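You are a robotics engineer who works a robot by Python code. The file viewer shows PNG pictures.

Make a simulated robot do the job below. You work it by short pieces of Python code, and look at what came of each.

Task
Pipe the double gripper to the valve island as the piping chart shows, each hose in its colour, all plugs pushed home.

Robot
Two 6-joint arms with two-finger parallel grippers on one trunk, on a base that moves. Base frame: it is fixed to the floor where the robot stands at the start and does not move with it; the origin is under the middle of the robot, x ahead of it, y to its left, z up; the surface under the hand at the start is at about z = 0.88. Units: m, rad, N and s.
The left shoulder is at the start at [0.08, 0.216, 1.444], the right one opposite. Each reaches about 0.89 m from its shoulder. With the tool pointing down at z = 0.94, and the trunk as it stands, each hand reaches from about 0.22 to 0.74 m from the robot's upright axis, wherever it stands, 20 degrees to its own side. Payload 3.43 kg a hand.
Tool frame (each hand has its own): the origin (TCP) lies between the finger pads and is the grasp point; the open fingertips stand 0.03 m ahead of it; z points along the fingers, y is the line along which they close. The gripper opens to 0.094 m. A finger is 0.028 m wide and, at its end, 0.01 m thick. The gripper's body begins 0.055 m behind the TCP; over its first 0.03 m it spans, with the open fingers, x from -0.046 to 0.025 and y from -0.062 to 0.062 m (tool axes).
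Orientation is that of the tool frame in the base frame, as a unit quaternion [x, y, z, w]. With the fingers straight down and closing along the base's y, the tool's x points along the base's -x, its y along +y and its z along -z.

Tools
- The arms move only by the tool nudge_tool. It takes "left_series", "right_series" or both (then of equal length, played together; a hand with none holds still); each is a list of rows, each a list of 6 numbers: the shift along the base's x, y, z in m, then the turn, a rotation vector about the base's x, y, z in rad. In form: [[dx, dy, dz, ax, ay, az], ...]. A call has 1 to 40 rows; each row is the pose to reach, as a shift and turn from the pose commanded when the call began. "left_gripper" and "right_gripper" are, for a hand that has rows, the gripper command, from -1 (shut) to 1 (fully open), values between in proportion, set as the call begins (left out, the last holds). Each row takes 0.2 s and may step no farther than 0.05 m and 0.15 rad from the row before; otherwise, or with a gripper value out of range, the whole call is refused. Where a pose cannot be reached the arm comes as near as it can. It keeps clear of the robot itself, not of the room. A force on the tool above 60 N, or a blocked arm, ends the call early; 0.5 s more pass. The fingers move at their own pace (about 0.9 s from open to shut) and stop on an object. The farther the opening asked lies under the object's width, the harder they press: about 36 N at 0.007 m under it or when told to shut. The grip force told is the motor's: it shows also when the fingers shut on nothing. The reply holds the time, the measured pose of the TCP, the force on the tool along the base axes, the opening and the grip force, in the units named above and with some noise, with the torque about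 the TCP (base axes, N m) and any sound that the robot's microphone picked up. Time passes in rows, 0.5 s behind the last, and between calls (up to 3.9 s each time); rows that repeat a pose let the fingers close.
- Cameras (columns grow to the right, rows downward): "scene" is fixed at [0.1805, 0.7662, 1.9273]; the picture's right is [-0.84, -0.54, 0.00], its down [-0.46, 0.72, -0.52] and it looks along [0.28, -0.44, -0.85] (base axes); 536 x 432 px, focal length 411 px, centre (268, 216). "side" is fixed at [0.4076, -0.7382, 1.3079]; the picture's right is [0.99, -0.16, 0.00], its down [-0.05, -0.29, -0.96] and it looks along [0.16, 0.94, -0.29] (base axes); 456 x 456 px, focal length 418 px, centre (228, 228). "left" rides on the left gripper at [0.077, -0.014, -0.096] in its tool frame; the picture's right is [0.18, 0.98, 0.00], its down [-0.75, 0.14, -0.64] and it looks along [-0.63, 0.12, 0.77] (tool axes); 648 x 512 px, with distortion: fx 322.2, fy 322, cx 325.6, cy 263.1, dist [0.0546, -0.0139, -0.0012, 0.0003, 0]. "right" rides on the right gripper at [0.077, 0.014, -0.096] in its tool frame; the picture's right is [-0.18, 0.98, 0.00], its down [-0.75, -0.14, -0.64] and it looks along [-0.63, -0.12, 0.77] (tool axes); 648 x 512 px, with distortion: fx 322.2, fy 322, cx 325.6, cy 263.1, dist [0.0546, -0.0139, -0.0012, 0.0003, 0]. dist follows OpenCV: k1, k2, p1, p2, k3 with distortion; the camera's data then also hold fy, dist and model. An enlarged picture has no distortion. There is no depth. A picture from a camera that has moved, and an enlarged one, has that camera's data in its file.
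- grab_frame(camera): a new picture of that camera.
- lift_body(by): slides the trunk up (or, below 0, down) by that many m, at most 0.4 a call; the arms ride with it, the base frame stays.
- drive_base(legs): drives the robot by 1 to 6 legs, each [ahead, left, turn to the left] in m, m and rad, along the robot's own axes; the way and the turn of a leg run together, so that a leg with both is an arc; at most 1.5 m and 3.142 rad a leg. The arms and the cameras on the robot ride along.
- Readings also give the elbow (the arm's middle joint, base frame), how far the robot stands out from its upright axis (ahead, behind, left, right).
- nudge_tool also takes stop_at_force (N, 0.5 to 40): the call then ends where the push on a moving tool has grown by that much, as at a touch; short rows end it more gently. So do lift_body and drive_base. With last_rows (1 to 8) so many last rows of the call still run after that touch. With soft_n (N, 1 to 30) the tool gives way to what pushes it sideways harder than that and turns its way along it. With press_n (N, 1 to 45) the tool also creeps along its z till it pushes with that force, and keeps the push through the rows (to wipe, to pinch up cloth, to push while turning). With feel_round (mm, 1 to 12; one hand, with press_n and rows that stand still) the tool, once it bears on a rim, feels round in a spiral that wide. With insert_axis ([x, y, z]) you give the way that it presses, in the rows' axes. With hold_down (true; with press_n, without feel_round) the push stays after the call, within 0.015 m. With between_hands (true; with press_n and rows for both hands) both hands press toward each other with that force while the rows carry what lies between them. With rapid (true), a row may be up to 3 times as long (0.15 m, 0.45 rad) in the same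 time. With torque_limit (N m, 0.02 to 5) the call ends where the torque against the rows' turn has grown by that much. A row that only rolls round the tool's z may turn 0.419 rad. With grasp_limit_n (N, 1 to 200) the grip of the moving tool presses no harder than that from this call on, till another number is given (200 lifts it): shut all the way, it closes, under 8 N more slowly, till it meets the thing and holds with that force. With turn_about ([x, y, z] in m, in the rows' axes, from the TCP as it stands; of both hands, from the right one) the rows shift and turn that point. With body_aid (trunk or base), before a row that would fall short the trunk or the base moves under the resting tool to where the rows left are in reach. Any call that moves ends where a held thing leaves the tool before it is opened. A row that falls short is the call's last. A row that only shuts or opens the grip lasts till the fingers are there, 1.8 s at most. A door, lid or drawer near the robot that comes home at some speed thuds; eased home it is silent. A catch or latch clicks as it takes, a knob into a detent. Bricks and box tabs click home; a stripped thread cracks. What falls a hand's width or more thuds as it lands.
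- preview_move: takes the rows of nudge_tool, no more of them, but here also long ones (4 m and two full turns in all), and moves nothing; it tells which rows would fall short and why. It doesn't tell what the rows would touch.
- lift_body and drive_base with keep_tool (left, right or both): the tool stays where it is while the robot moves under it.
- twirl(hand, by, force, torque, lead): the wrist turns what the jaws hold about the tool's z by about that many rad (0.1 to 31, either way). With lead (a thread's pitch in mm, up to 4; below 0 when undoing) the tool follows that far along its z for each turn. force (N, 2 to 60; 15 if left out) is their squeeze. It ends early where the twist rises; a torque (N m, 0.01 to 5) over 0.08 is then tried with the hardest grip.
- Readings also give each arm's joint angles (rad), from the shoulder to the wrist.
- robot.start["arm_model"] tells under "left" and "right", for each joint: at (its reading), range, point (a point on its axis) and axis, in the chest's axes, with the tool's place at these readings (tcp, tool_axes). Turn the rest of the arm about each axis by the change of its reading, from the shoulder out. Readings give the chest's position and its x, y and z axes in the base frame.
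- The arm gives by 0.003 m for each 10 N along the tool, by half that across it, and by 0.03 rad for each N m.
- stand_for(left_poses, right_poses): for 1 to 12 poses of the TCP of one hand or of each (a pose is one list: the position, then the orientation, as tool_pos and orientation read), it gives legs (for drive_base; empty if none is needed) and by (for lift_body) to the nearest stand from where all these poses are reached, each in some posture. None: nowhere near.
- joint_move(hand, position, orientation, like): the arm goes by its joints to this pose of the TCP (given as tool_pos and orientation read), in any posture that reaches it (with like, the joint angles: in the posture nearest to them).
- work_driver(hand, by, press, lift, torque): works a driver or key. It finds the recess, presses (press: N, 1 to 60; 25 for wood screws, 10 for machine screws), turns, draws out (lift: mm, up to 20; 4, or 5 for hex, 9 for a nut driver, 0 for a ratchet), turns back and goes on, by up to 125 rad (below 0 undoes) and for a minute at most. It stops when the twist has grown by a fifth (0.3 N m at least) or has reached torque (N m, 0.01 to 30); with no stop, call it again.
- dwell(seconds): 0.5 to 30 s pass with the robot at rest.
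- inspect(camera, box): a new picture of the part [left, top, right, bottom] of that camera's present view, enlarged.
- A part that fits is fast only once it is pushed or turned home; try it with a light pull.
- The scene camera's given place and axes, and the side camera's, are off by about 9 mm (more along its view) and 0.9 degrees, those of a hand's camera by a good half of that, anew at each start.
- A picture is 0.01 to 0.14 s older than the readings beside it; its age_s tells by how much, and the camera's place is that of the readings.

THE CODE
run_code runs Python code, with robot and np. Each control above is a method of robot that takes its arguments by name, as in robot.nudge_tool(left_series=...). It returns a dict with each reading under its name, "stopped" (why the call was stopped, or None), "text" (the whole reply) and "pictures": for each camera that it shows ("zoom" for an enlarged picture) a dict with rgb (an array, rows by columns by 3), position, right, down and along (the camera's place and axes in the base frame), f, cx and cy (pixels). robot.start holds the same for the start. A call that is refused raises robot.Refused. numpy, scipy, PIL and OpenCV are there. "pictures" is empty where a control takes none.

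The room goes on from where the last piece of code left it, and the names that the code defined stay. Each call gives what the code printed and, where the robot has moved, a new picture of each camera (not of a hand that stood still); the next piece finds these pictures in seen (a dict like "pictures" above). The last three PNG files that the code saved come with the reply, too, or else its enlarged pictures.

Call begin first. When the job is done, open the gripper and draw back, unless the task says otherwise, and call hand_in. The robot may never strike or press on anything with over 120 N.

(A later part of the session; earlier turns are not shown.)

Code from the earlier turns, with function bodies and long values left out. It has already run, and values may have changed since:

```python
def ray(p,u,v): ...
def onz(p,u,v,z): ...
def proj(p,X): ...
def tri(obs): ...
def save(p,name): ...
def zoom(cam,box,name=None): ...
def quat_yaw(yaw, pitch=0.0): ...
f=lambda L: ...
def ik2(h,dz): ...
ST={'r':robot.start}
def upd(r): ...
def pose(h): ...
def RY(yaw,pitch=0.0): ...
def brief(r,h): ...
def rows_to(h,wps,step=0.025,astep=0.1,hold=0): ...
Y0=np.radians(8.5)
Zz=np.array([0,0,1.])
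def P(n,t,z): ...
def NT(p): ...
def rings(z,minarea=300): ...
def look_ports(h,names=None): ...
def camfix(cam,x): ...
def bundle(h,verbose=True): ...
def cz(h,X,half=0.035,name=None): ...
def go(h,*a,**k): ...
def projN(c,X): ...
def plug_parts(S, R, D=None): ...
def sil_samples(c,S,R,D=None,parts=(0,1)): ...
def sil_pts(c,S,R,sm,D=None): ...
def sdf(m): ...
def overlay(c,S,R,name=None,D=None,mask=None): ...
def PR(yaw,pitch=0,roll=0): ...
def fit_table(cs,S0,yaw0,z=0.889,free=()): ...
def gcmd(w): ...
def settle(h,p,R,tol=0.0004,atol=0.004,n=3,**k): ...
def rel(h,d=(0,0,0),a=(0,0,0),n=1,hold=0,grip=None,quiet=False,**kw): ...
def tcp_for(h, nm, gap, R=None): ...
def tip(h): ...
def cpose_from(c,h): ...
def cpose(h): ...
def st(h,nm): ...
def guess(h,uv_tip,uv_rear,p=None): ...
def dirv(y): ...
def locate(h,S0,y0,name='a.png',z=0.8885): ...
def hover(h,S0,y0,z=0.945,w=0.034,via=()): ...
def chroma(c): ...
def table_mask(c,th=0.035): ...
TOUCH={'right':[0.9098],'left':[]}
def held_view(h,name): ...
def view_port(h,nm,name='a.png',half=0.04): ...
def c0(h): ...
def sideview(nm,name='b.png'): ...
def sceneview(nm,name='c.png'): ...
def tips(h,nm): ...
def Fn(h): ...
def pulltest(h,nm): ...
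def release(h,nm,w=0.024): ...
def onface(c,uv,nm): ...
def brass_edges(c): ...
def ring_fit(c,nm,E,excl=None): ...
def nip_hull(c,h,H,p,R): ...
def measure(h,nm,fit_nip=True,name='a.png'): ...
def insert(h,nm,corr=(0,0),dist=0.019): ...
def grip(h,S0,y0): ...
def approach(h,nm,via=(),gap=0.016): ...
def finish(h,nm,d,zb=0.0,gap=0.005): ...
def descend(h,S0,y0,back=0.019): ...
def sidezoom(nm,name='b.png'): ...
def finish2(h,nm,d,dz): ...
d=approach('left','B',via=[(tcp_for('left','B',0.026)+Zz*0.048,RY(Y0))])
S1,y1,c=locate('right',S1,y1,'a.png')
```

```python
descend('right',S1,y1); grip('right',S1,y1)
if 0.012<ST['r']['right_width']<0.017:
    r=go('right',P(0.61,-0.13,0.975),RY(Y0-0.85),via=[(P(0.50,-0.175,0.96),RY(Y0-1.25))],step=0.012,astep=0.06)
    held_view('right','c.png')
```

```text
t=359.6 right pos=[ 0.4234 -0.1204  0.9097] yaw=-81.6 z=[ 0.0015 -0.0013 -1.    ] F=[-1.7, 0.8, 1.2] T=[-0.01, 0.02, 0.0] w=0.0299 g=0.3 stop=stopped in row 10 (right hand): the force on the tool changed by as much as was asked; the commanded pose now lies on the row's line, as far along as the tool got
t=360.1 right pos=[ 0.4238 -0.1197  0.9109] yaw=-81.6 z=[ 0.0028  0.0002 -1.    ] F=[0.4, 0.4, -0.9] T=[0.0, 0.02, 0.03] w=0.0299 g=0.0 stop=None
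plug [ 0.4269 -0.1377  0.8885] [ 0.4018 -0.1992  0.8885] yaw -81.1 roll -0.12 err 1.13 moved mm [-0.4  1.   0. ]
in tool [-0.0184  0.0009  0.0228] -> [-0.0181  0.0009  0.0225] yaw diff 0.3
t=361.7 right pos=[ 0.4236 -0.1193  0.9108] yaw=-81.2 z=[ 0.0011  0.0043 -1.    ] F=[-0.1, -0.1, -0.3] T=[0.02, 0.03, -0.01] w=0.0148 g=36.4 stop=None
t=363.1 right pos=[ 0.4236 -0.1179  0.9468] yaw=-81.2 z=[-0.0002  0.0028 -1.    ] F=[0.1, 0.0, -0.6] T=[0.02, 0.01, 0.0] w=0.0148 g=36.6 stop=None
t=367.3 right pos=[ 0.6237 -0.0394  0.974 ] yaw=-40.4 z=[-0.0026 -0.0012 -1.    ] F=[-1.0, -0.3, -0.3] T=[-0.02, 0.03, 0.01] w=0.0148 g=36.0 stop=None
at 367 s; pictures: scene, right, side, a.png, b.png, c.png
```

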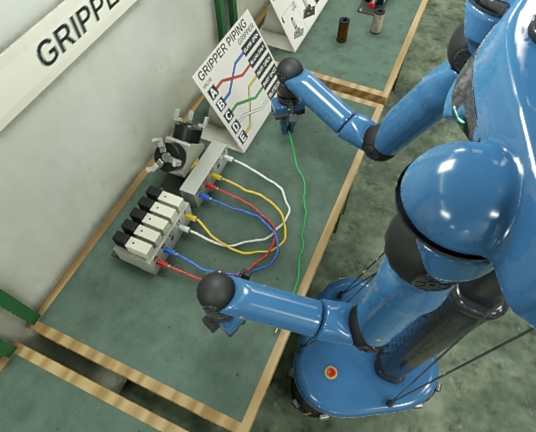

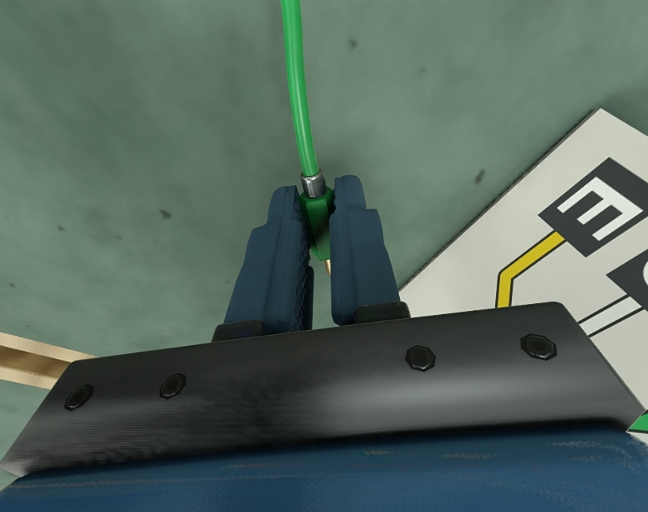

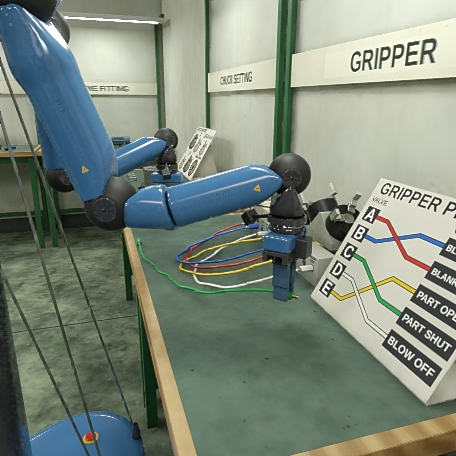

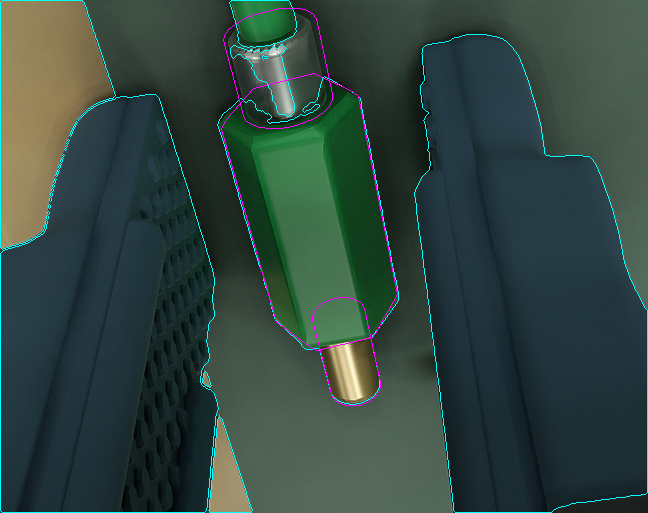

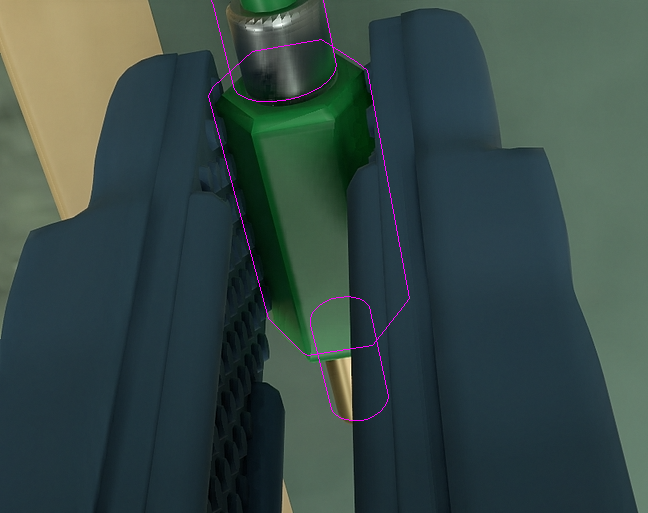

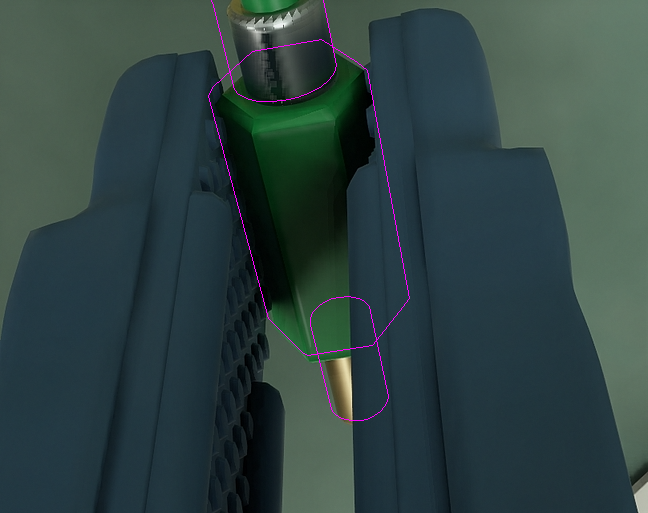

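```python
go('right',P(0.675,0.0,0.998),RY(Y0-0.35),step=0.012,astep=0.06)
zoom('scene',[240,270,330,360],'a.png');
```

```text
t=370.2 right pos=[0.6691 0.0999 0.9975] yaw=-11.6 z=[ 0.0024  0.0038 -1.    ] F=[0.1, 0.0, -0.7] T=[0.01, -0.04, 0.0] w=0.0148 g=35.9 stop=None
at 370 s; pictures: scene, right, side, a.png
```

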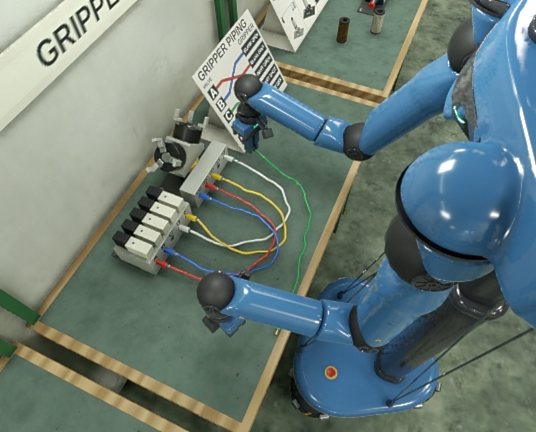

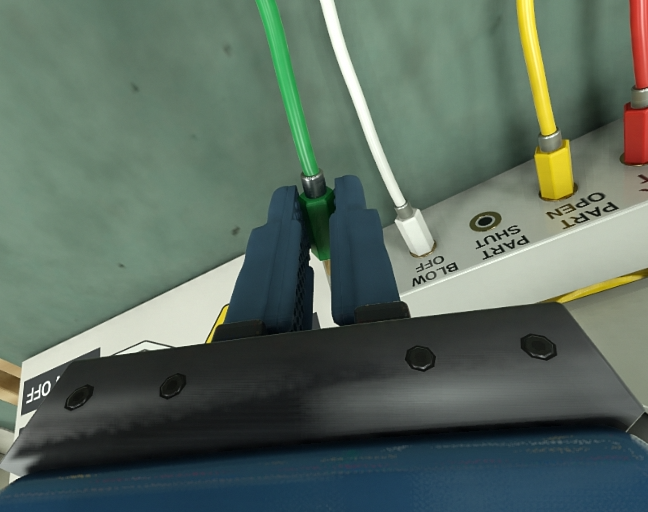

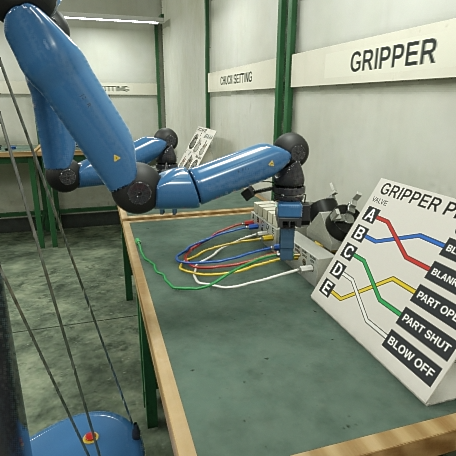

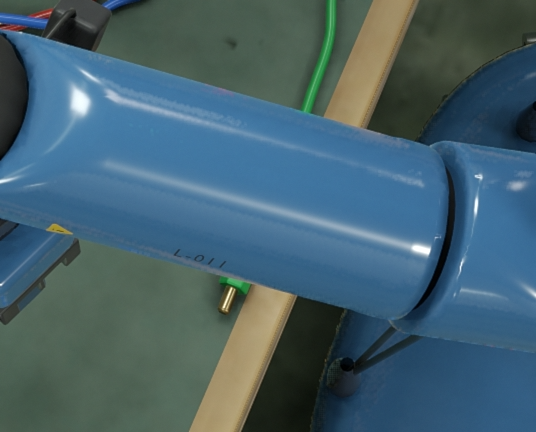

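```python
d=approach('right','PS',via=[(tcp_for('right','PS',0.026)+Zz*0.048,RY(Y0))])
sidezoom('PS','c.png');
```

```text
t=373.0 right pos=[0.6838 0.1718 0.9464] yaw=8.6 z=[-0.0017 -0.0041 -1.    ] F=[-0.2, 0.0, 0.4] T=[0.0, -0.01, 0.0] w=0.0148 g=36.1 stop=None
t=374.0 right pos=[0.6947 0.1758 0.9452] yaw=8.4 z=[ 0.004   0.0003 -1.    ] F=[0.8, 0.8, 0.4] T=[0.05, 0.01, 0.0] w=0.0148 g=35.9 stop=None
   tip-port mm [-15.4   1.2  -0.1] by cam [-16.    1.6   0.2] rot [-0.    -0.007  0.   ] F ntz [0.9 0.7 0.4]
   nipple shift [-0.9  0.7] n 60 err 0.26 HELD [-0.0191  0.0009  0.0225]
   ring shift [1.1 0.1] n 156 tip-port [-15.    1.2   0.2]
px per mm: n [ 2.19 -0.28] t [-1.13 -0.86] z [ 0.12 -2.26]
at 374 s; pictures: scene, right, side, a.png, b.png, c.png
```

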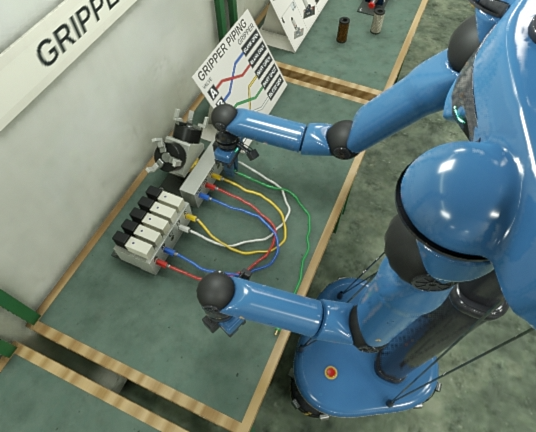

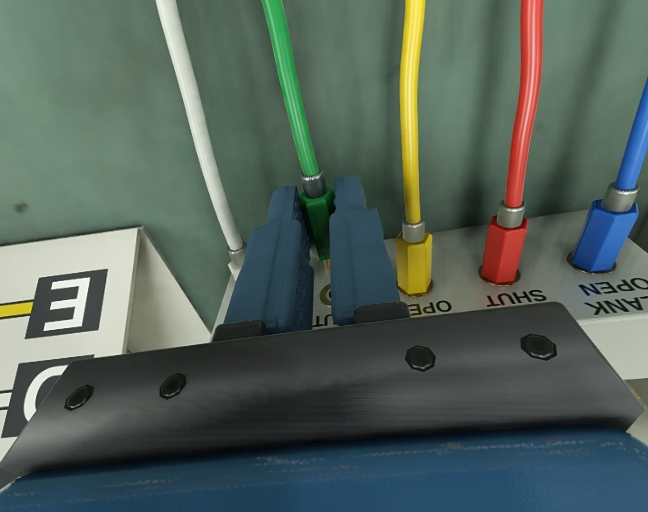

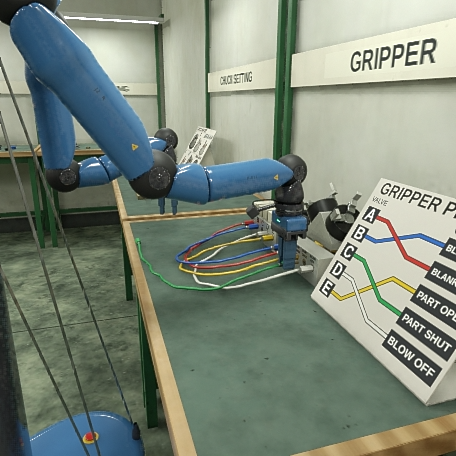

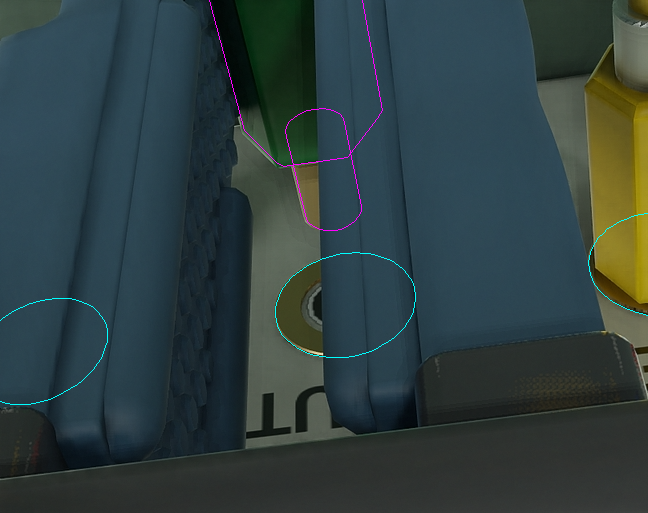

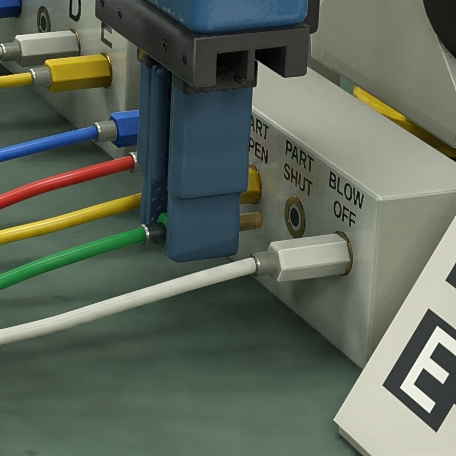

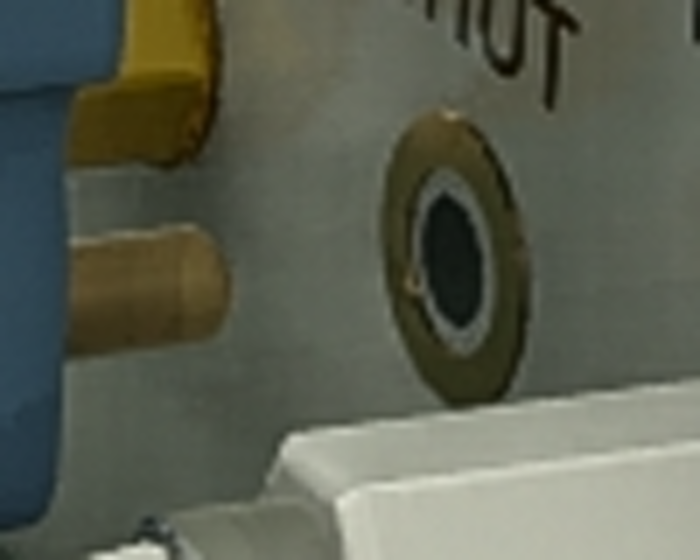

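```python
finish2('right','PS',d,0.0)
```

```text
ring shift [-0.1 -0.7] n 179 tip-port [-5.3  0.1  0.6]
px per mm: n [ 2.19 -0.28] t [-1.13 -0.86] z [ 0.12 -2.26]
   tip-port mm [ 9.8  0.2 -0.4] by cam [ 9.1 -0.6 -0.6] rot [-0.004  0.003 -0.003] F ntz [-0.3 -0.5  0.3]
t=380.6 right pos=[0.7225 0.1778 0.9459] yaw=8.4 z=[-0.0158 -0.0032 -0.9999] F=[-19.4, -4.5, 1.7] T=[-0.1, 0.24, -0.07] w=0.0148 g=36.0 stop=None
   ! heard: snap
   tip-port mm [12.9 -0.2 -0. ] by cam [14.4 -0.   0.6] rot [-0.004  0.015 -0.003] F ntz [-19.9  -1.6   1.7]
snap True
   tip-port mm [13.8 -0.4 -0.8] by cam [14.   0.8 -0.1] rot [ 0.001 -0.009 -0.004] F ntz [ 6.7 -2.  -2.8]
   tip-port mm [13.8 -0.3 -0.9] by cam [13.8 -0.3 -0.3] rot [ 0.001 -0.004 -0.002] F ntz [ 3.5 -0.7 -4.6]
pull 6.7 moved -0.3 ok True
t=386.6 right pos=[0.7174 0.176  0.9871] yaw=8.4 z=[ 0.0038  0.0023 -1.    ] F=[0.7, -0.3, 0.4] T=[-0.02, 0.0, -0.02] w=0.0238 g=0.1 stop=None
at 387 s; pictures: scene, right, side, b.png, c.png, a.png
```

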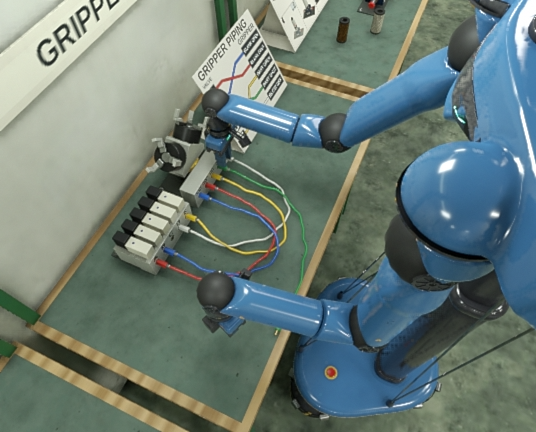

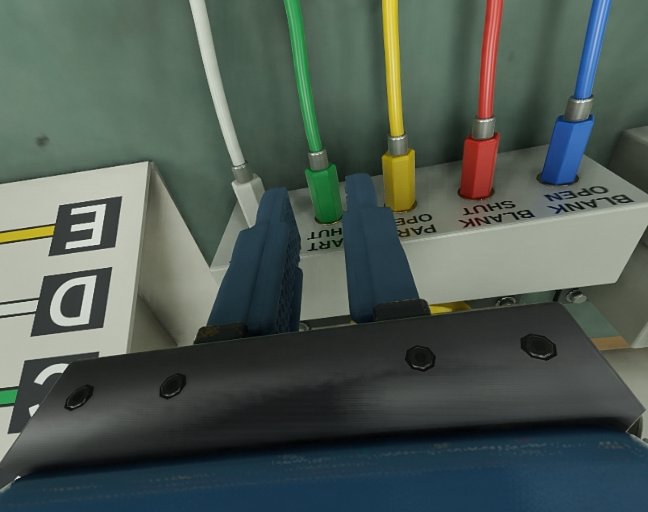

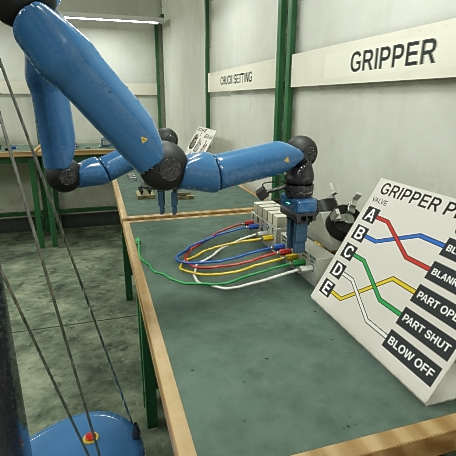

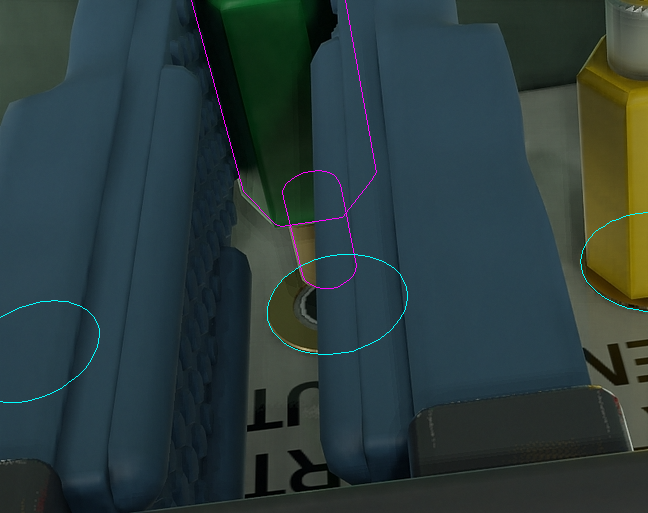

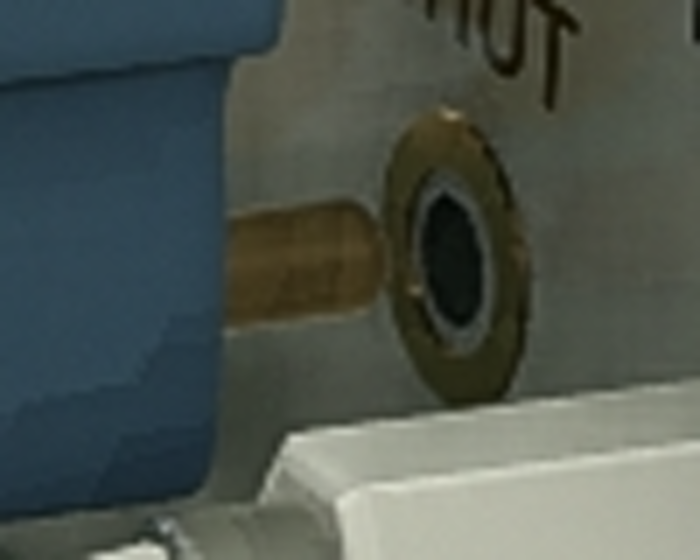

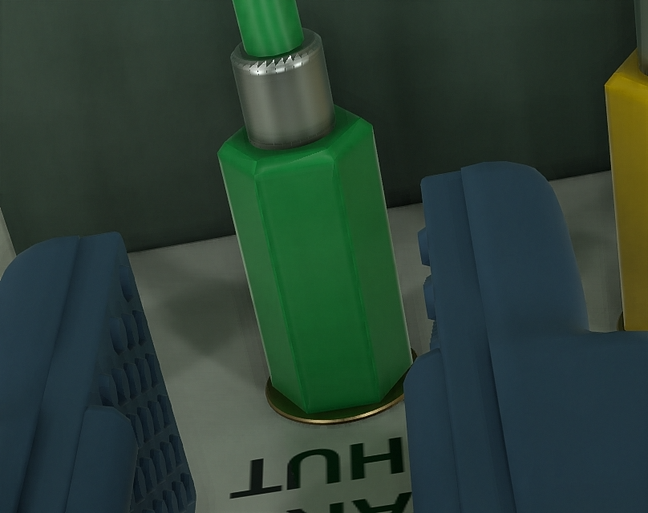

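```python
r=go('right',P(0.44,-0.14,0.98),RY(Y0-0.3),via=[(P(0.67,0.05,0.998),RY(Y0))],grip=1)
hover('left',P(0.394,0.468,0.8885),Y0+1.57,w=0.030)
```

```text
t=390.1 right pos=[ 0.4542 -0.072   0.9802] yaw=-8.6 z=[-0.006   0.0005 -1.    ] F=[-0.8, -0.9, 0.1] T=[-0.02, -0.01, -0.02] w=0.094 g=0.0 stop=None
t=391.9 left pos=[0.3237 0.5018 0.9452] yaw=98.4 z=[-0.0013 -0.0015 -1.    ] F=[0.6, -0.7, -0.4] T=[0.0, 0.03, -0.01] w=0.0296 g=0.1 stop=None
at 392 s; pictures: scene, right, left, side
```

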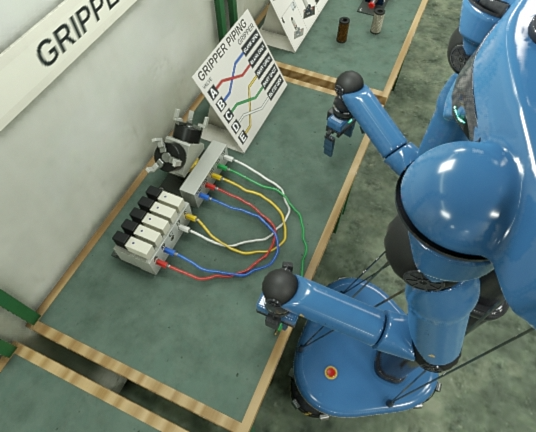

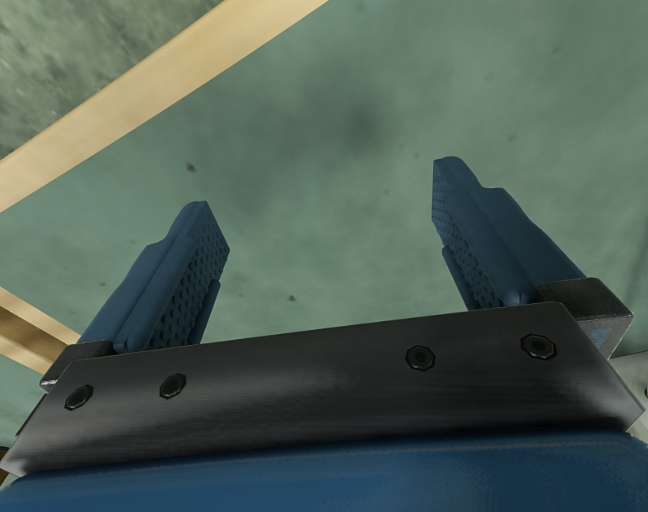

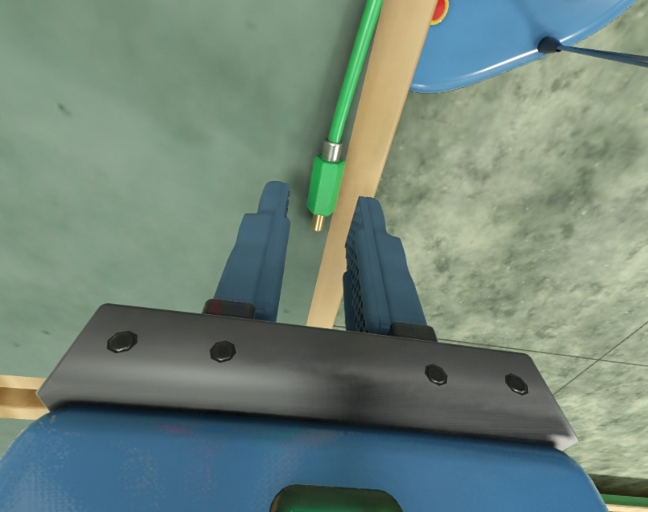

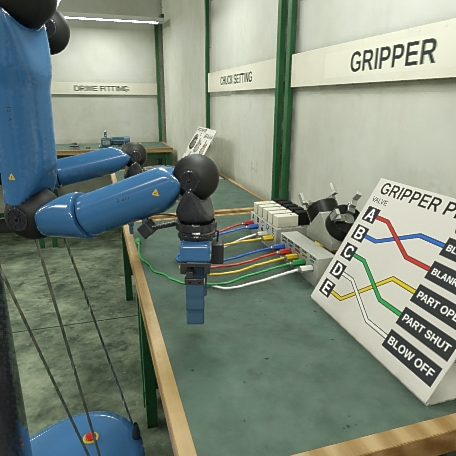

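```python
S1,y1=guess('left',(317,231),(331,157)); print(S1,np.degrees(y1))
S2,y2,c=locate('left',S1,y1,'c.png')
if np.linalg.norm(S2-S1)<0.003 and abs(y2-y1)<0.06: S1,y1=S2,y2
descend('left',S1,y1)
print('touch',TOUCH['left'])
if TOUCH['left'][-1]<0.9118:
    grip('left',S1,y1)
```

```text
[0.32   0.5182 0.8885] 99.18743981945454
plug [0.3207 0.5174 0.8885] [0.3937 0.4644 0.8885] yaw 100.1 roll 0.06 err 1.97 moved mm [ 0.7 -0.8  0. ]
t=395.7 left pos=[0.3257 0.4982 0.9093] yaw=100.1 z=[-0.0028 -0.0002 -1.    ] F=[-0.3, -0.2, 0.1] T=[-0.01, -0.01, -0.02] w=0.0295 g=0.0 stop=stopped in row 11 (left hand): the force on the tool changed by as much as was asked; the commanded pose now lies on the row's line, as far along as the tool got
t=396.1 left pos=[0.3242 0.499  0.9109] yaw=100.1 z=[-0.0028 -0.0002 -1.    ] F=[-0.1, 0.2, -0.8] T=[0.01, -0.05, 0.01] w=0.0296 g=0.0 stop=None
touch [np.float64(0.9104), np.float64(0.91), np.float64(0.9091), np.float64(0.9095), np.float64(0.9093)]
plug [0.3212 0.5191 0.8885] [0.3944 0.4659 0.8885] yaw 100.2 roll 0.01 err 1.94 moved mm [0.5 1.7 0. ]
in tool [-0.0207  0.0002  0.0227] -> [-0.0206  0.0002  0.0225] yaw diff 0.0
t=397.7 left pos=[0.3242 0.499  0.9107] yaw=100.1 z=[-0.0028 -0.0002 -1.    ] F=[-0.5, 0.4, 0.0] T=[-0.03, 0.05, -0.01] w=0.0142 g=36.2 stop=None
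t=398.9 left pos=[0.3235 0.4979 0.9474] yaw=100.1 z=[-0.0028 -0.0002 -1.    ] F=[-0.4, -0.2, 0.3] T=[0.0, -0.05, 0.03] w=0.0142 g=36.0 stop=None
at 399 s; pictures: scene, left, side, c.png, a.png, b.png
```

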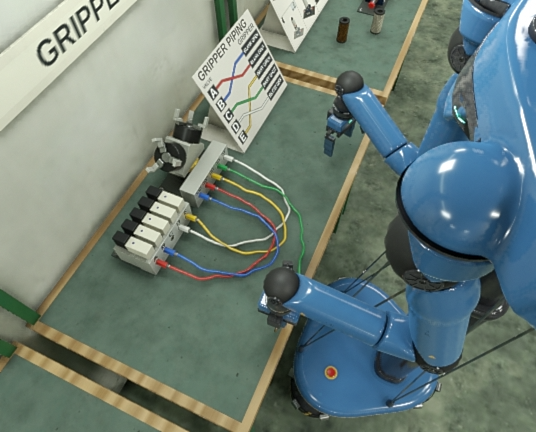

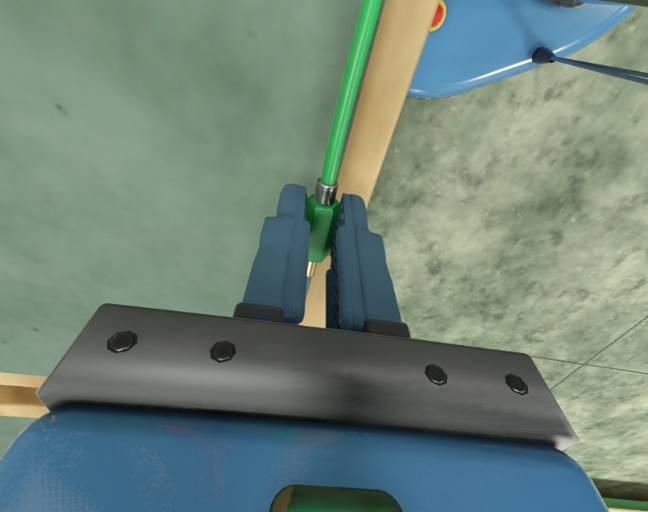

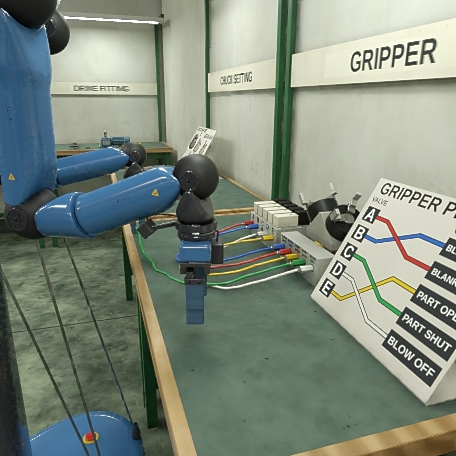

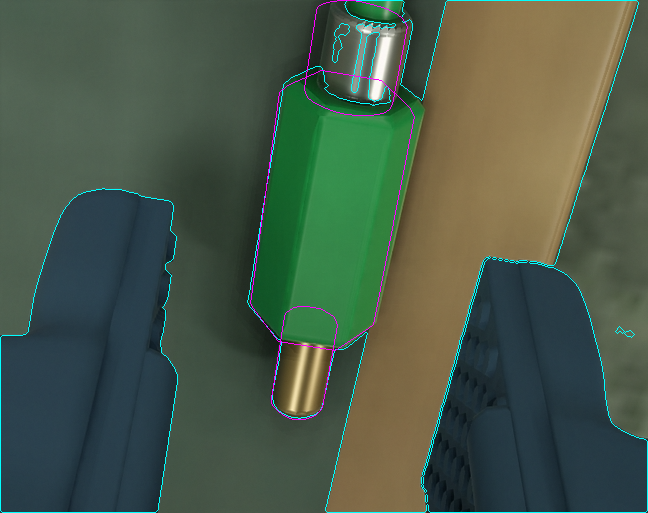

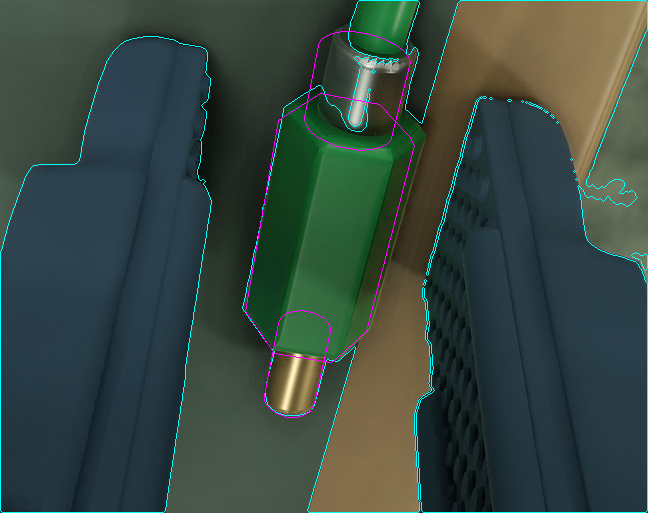

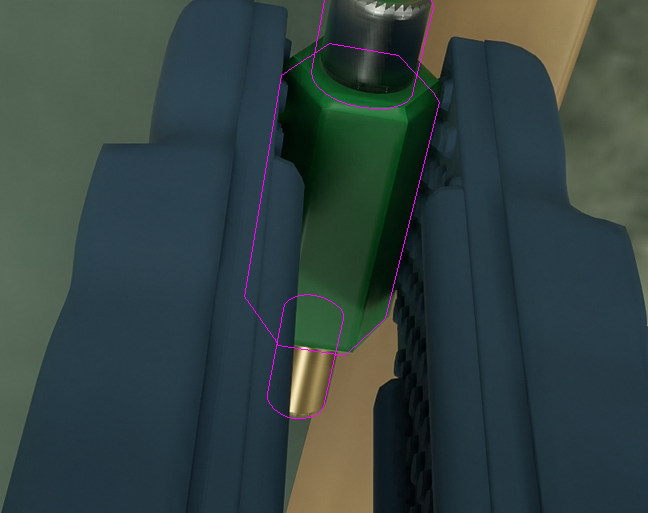

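```python
go('left',P(0.60,0.42,0.998),RY(Y0+0.6),via=[(P(0.45,0.45,0.99),RY(Y0+1.3))],step=0.012,astep=0.06)
go('left',tcp_for('left','C',0.024)+Zz*0.048,RY(Y0),step=0.012,astep=0.06)
held_view('left','a.png');
```

```text
t=403.3 left pos=[0.5328 0.5038 0.997 ] yaw=43.2 z=[ 0.0045 -0.0004 -1.    ] F=[-0.6, 0.3, -0.1] T=[0.02, -0.03, 0.0] w=0.0142 g=35.6 stop=None
t=405.9 left pos=[0.6456 0.449  0.9949] yaw=8.1 z=[-0.006  -0.0004 -1.    ] F=[0.3, -0.1, 0.1] T=[0.02, 0.01, 0.0] w=0.0142 g=35.9 stop=None
at 406 s; pictures: scene, left, side, a.png
```

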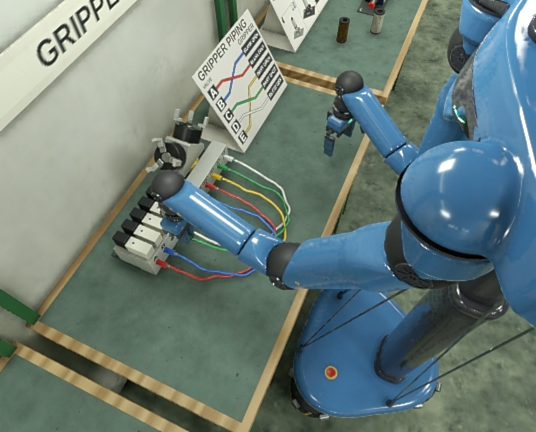

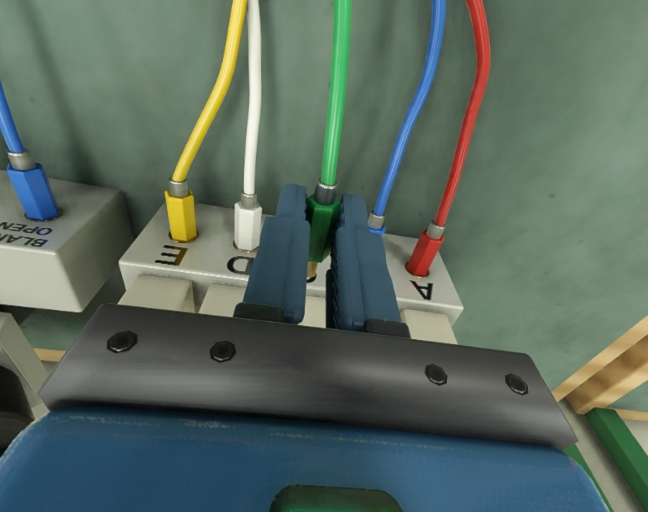

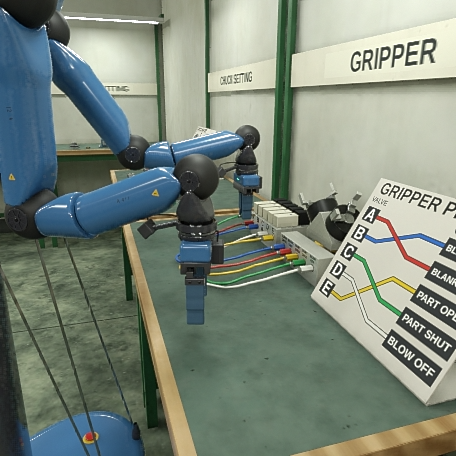

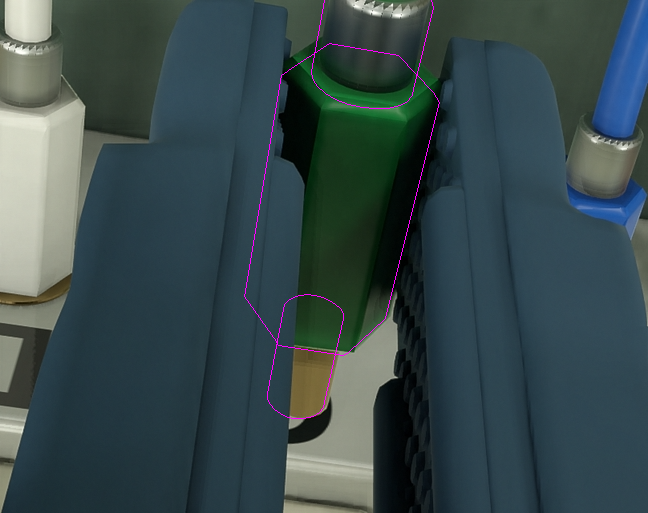

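```python
d=approach('left','C')
sidezoom('C','c.png');
```

```text
t=407.2 left pos=[0.6423 0.4516 0.9468] yaw=8.8 z=[ 0.0043 -0.0037 -1.    ] F=[-1.1, -0.5, -0.3] T=[0.03, 0.0, 0.01] w=0.0142 g=35.9 stop=None
t=408.1 left pos=[0.652  0.45   0.9447] yaw=8.4 z=[-0.0023  0.0038 -1.    ] F=[-0.4, 1.0, 0.1] T=[0.0, 0.01, -0.02] w=0.0142 g=35.8 stop=None
   tip-port mm [-17.   -0.8  -1.4] by cam [-16.2  -0.4  -2.2] rot [ 0.003  0.003 -0.003] F ntz [-0.2  1.   0.1]
   nipple shift [0.2 0.1] n 70 err 0.23 HELD [-0.0203 -0.0009  0.0225]
   ring shift [0.  0.7] n 153 tip-port [-16.4  -0.2  -2.8]
px per mm: n [ 1.81 -0.18] t [-0.73 -0.55] z [ 0.04 -1.86]
at 408 s; pictures: scene, left, side, a.png, b.png, c.png
```

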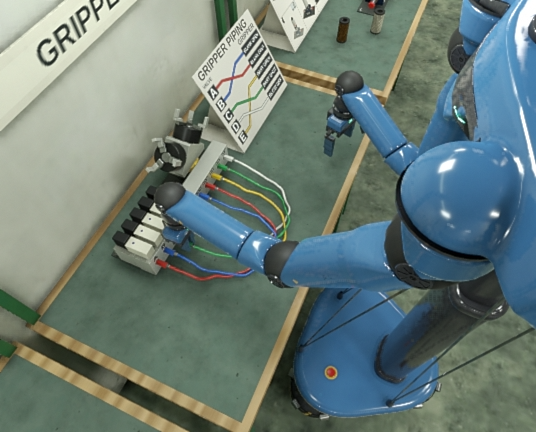

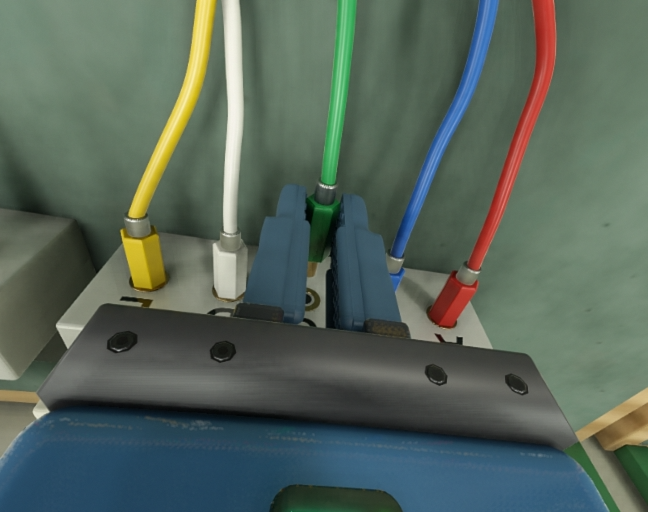

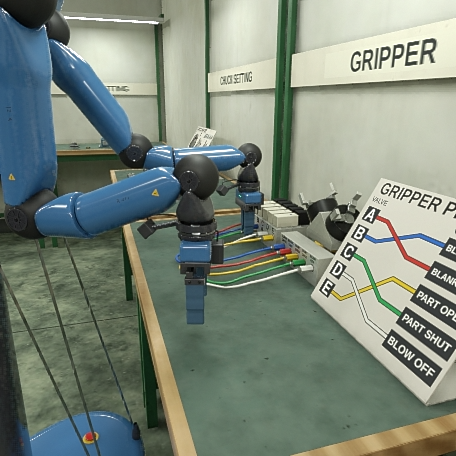

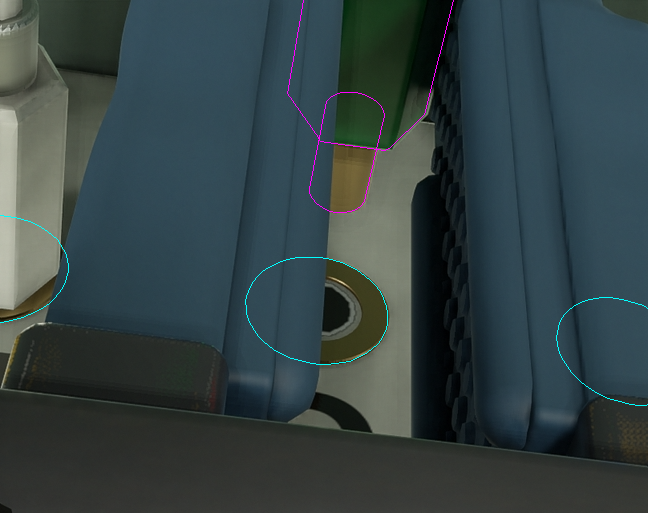

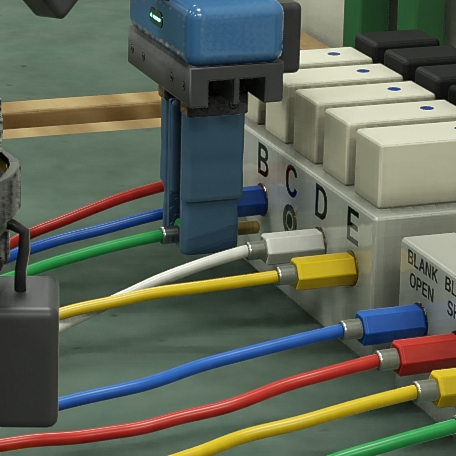

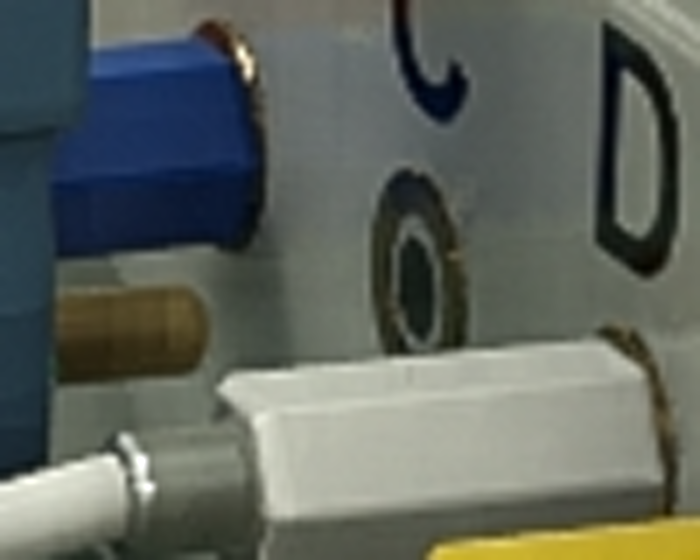

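```python
finish2('left','C',d,0.0014)
```

```text
ring shift [0.1 0.9] n 135 tip-port [-4.7  0.3 -0.6]
px per mm: n [ 1.81 -0.18] t [-0.73 -0.55] z [ 0.04 -1.86]
   tip-port mm [ 9.6 -0.5 -1.1] by cam [ 9.8 -0.9  0.4] rot [-0.     0.01  -0.005] F ntz [-2.2 -0.9 -0.5]
t=414.6 left pos=[0.6832 0.453  0.946 ] yaw=8.3 z=[-0.0201  0.0006 -0.9998] F=[-20.4, -3.5, 4.4] T=[-0.05, 0.23, 0.0] w=0.0142 g=36.1 stop=None
   ! heard: snap
   tip-port mm [13.6 -2.4 -0.7] by cam [14.1 -0.3 -0.5] rot [-0.     0.018 -0.006] F ntz [-20.7  -0.4   4.4]
snap True
   tip-port mm [14.3  0.9 -0.7] by cam [15.2  0.8 -0.5] rot [ 0.002 -0.005 -0.003] F ntz [ 6.7 -1.2 -4.9]
   tip-port mm [14.4  0.9 -0.8] by cam [14.7 -0.1  0. ] rot [-0.    -0.004 -0.004] F ntz [ 3.2 -1.4 -4.2]
pull 6.7 moved -0.9 ok True
t=420.6 left pos=[0.6757 0.4548 0.9873] yaw=8.3 z=[ 0.0037  0.0043 -1.    ] F=[-0.4, -0.2, 0.0] T=[-0.01, -0.01, -0.03] w=0.0236 g=0.1 stop=None
at 421 s; pictures: scene, left, side, b.png, c.png, a.png
```

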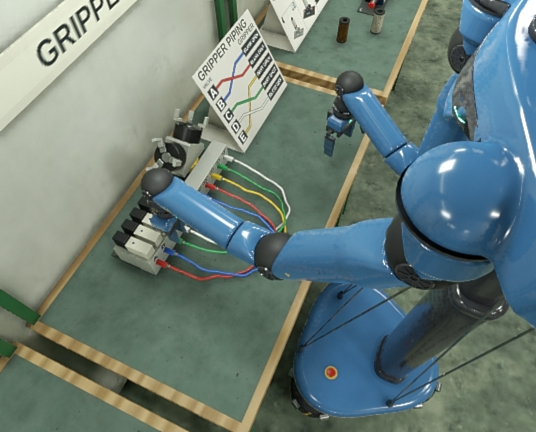

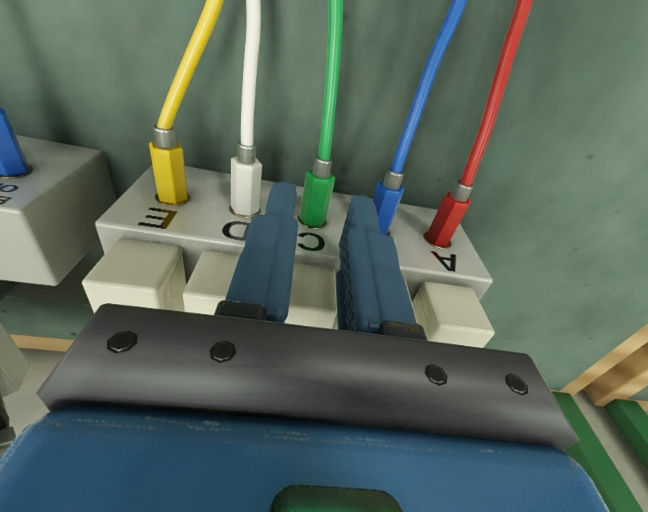

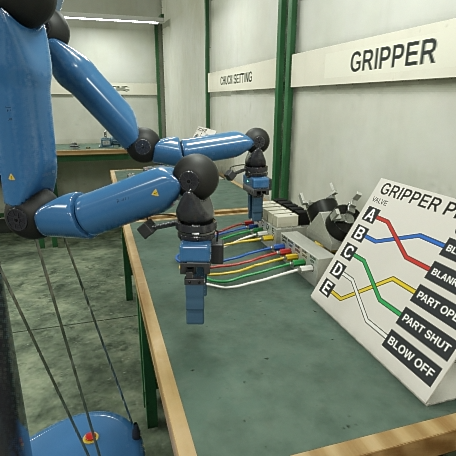

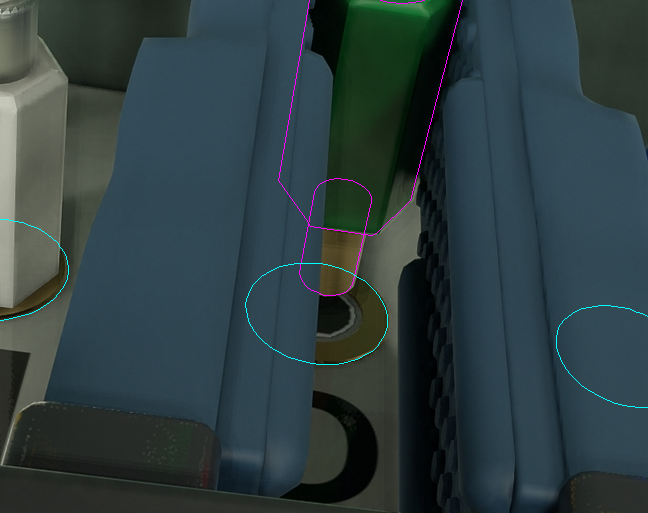

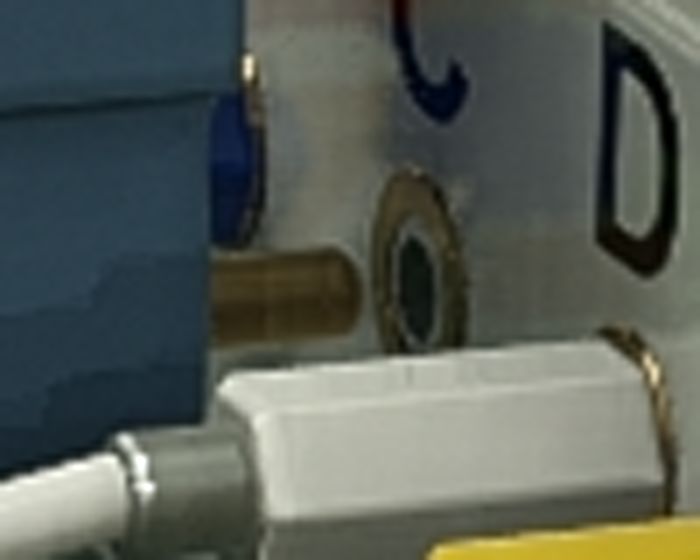

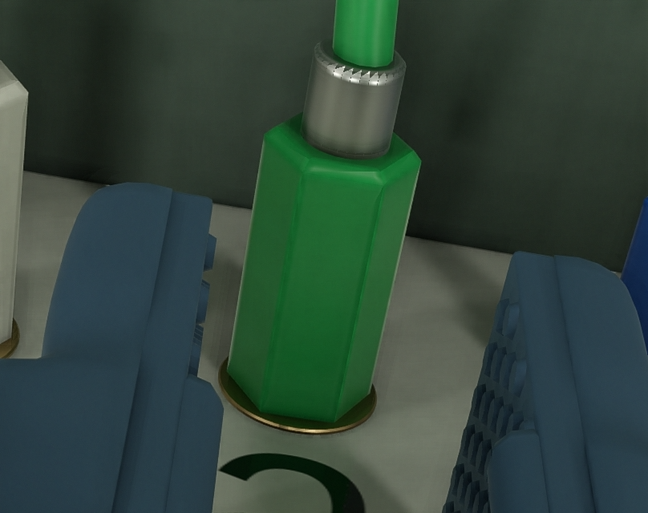

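```python
go('left',P(0.68,0.37,1.0),RY(Y0))
go('left',P(0.42,0.60,0.98),RY(Y0),via=[(P(0.60,0.52,0.995),RY(Y0))],grip=1)
go('right',P(0.38,-0.16,0.98),RY(Y0))
upd(robot.dwell(seconds=2))
zoom('side',[243,212,329,298],'a.png')
zoom('scene',[120,135,310,290],'b.png')
zoom('scene',[175,5,305,160],'c.png');
```

```text
t=421.6 left pos=[0.6174 0.4666 1.0008] yaw=8.8 z=[-0.0018 -0.0021 -1.    ] F=[-0.4, 1.2, 0.2] T=[-0.01, -0.02, 0.02] w=0.0236 g=0.1 stop=None
t=425.1 left pos=[0.3287 0.6547 0.9777] yaw=8.3 z=[-0.0021  0.0019 -1.    ] F=[0.5, 0.7, 1.0] T=[0.0, 0.03, 0.01] w=0.0939 g=0.1 stop=None
t=426.1 right pos=[ 0.4099 -0.0972  0.9796] yaw=5.5 z=[-0.002  -0.0001 -1.    ] F=[-1.0, -0.4, -0.2] T=[0.04, 0.06, 0.0] w=0.094 g=0.0 stop=None
   ! right hand out of reach, approached as far as the arm can: row 3 (row 3: the arm would meet the robot's body; short by 0.011 m and 0.052 rad)
at 428 s; pictures: scene, right, left, side, a.png, b.png, c.png
```

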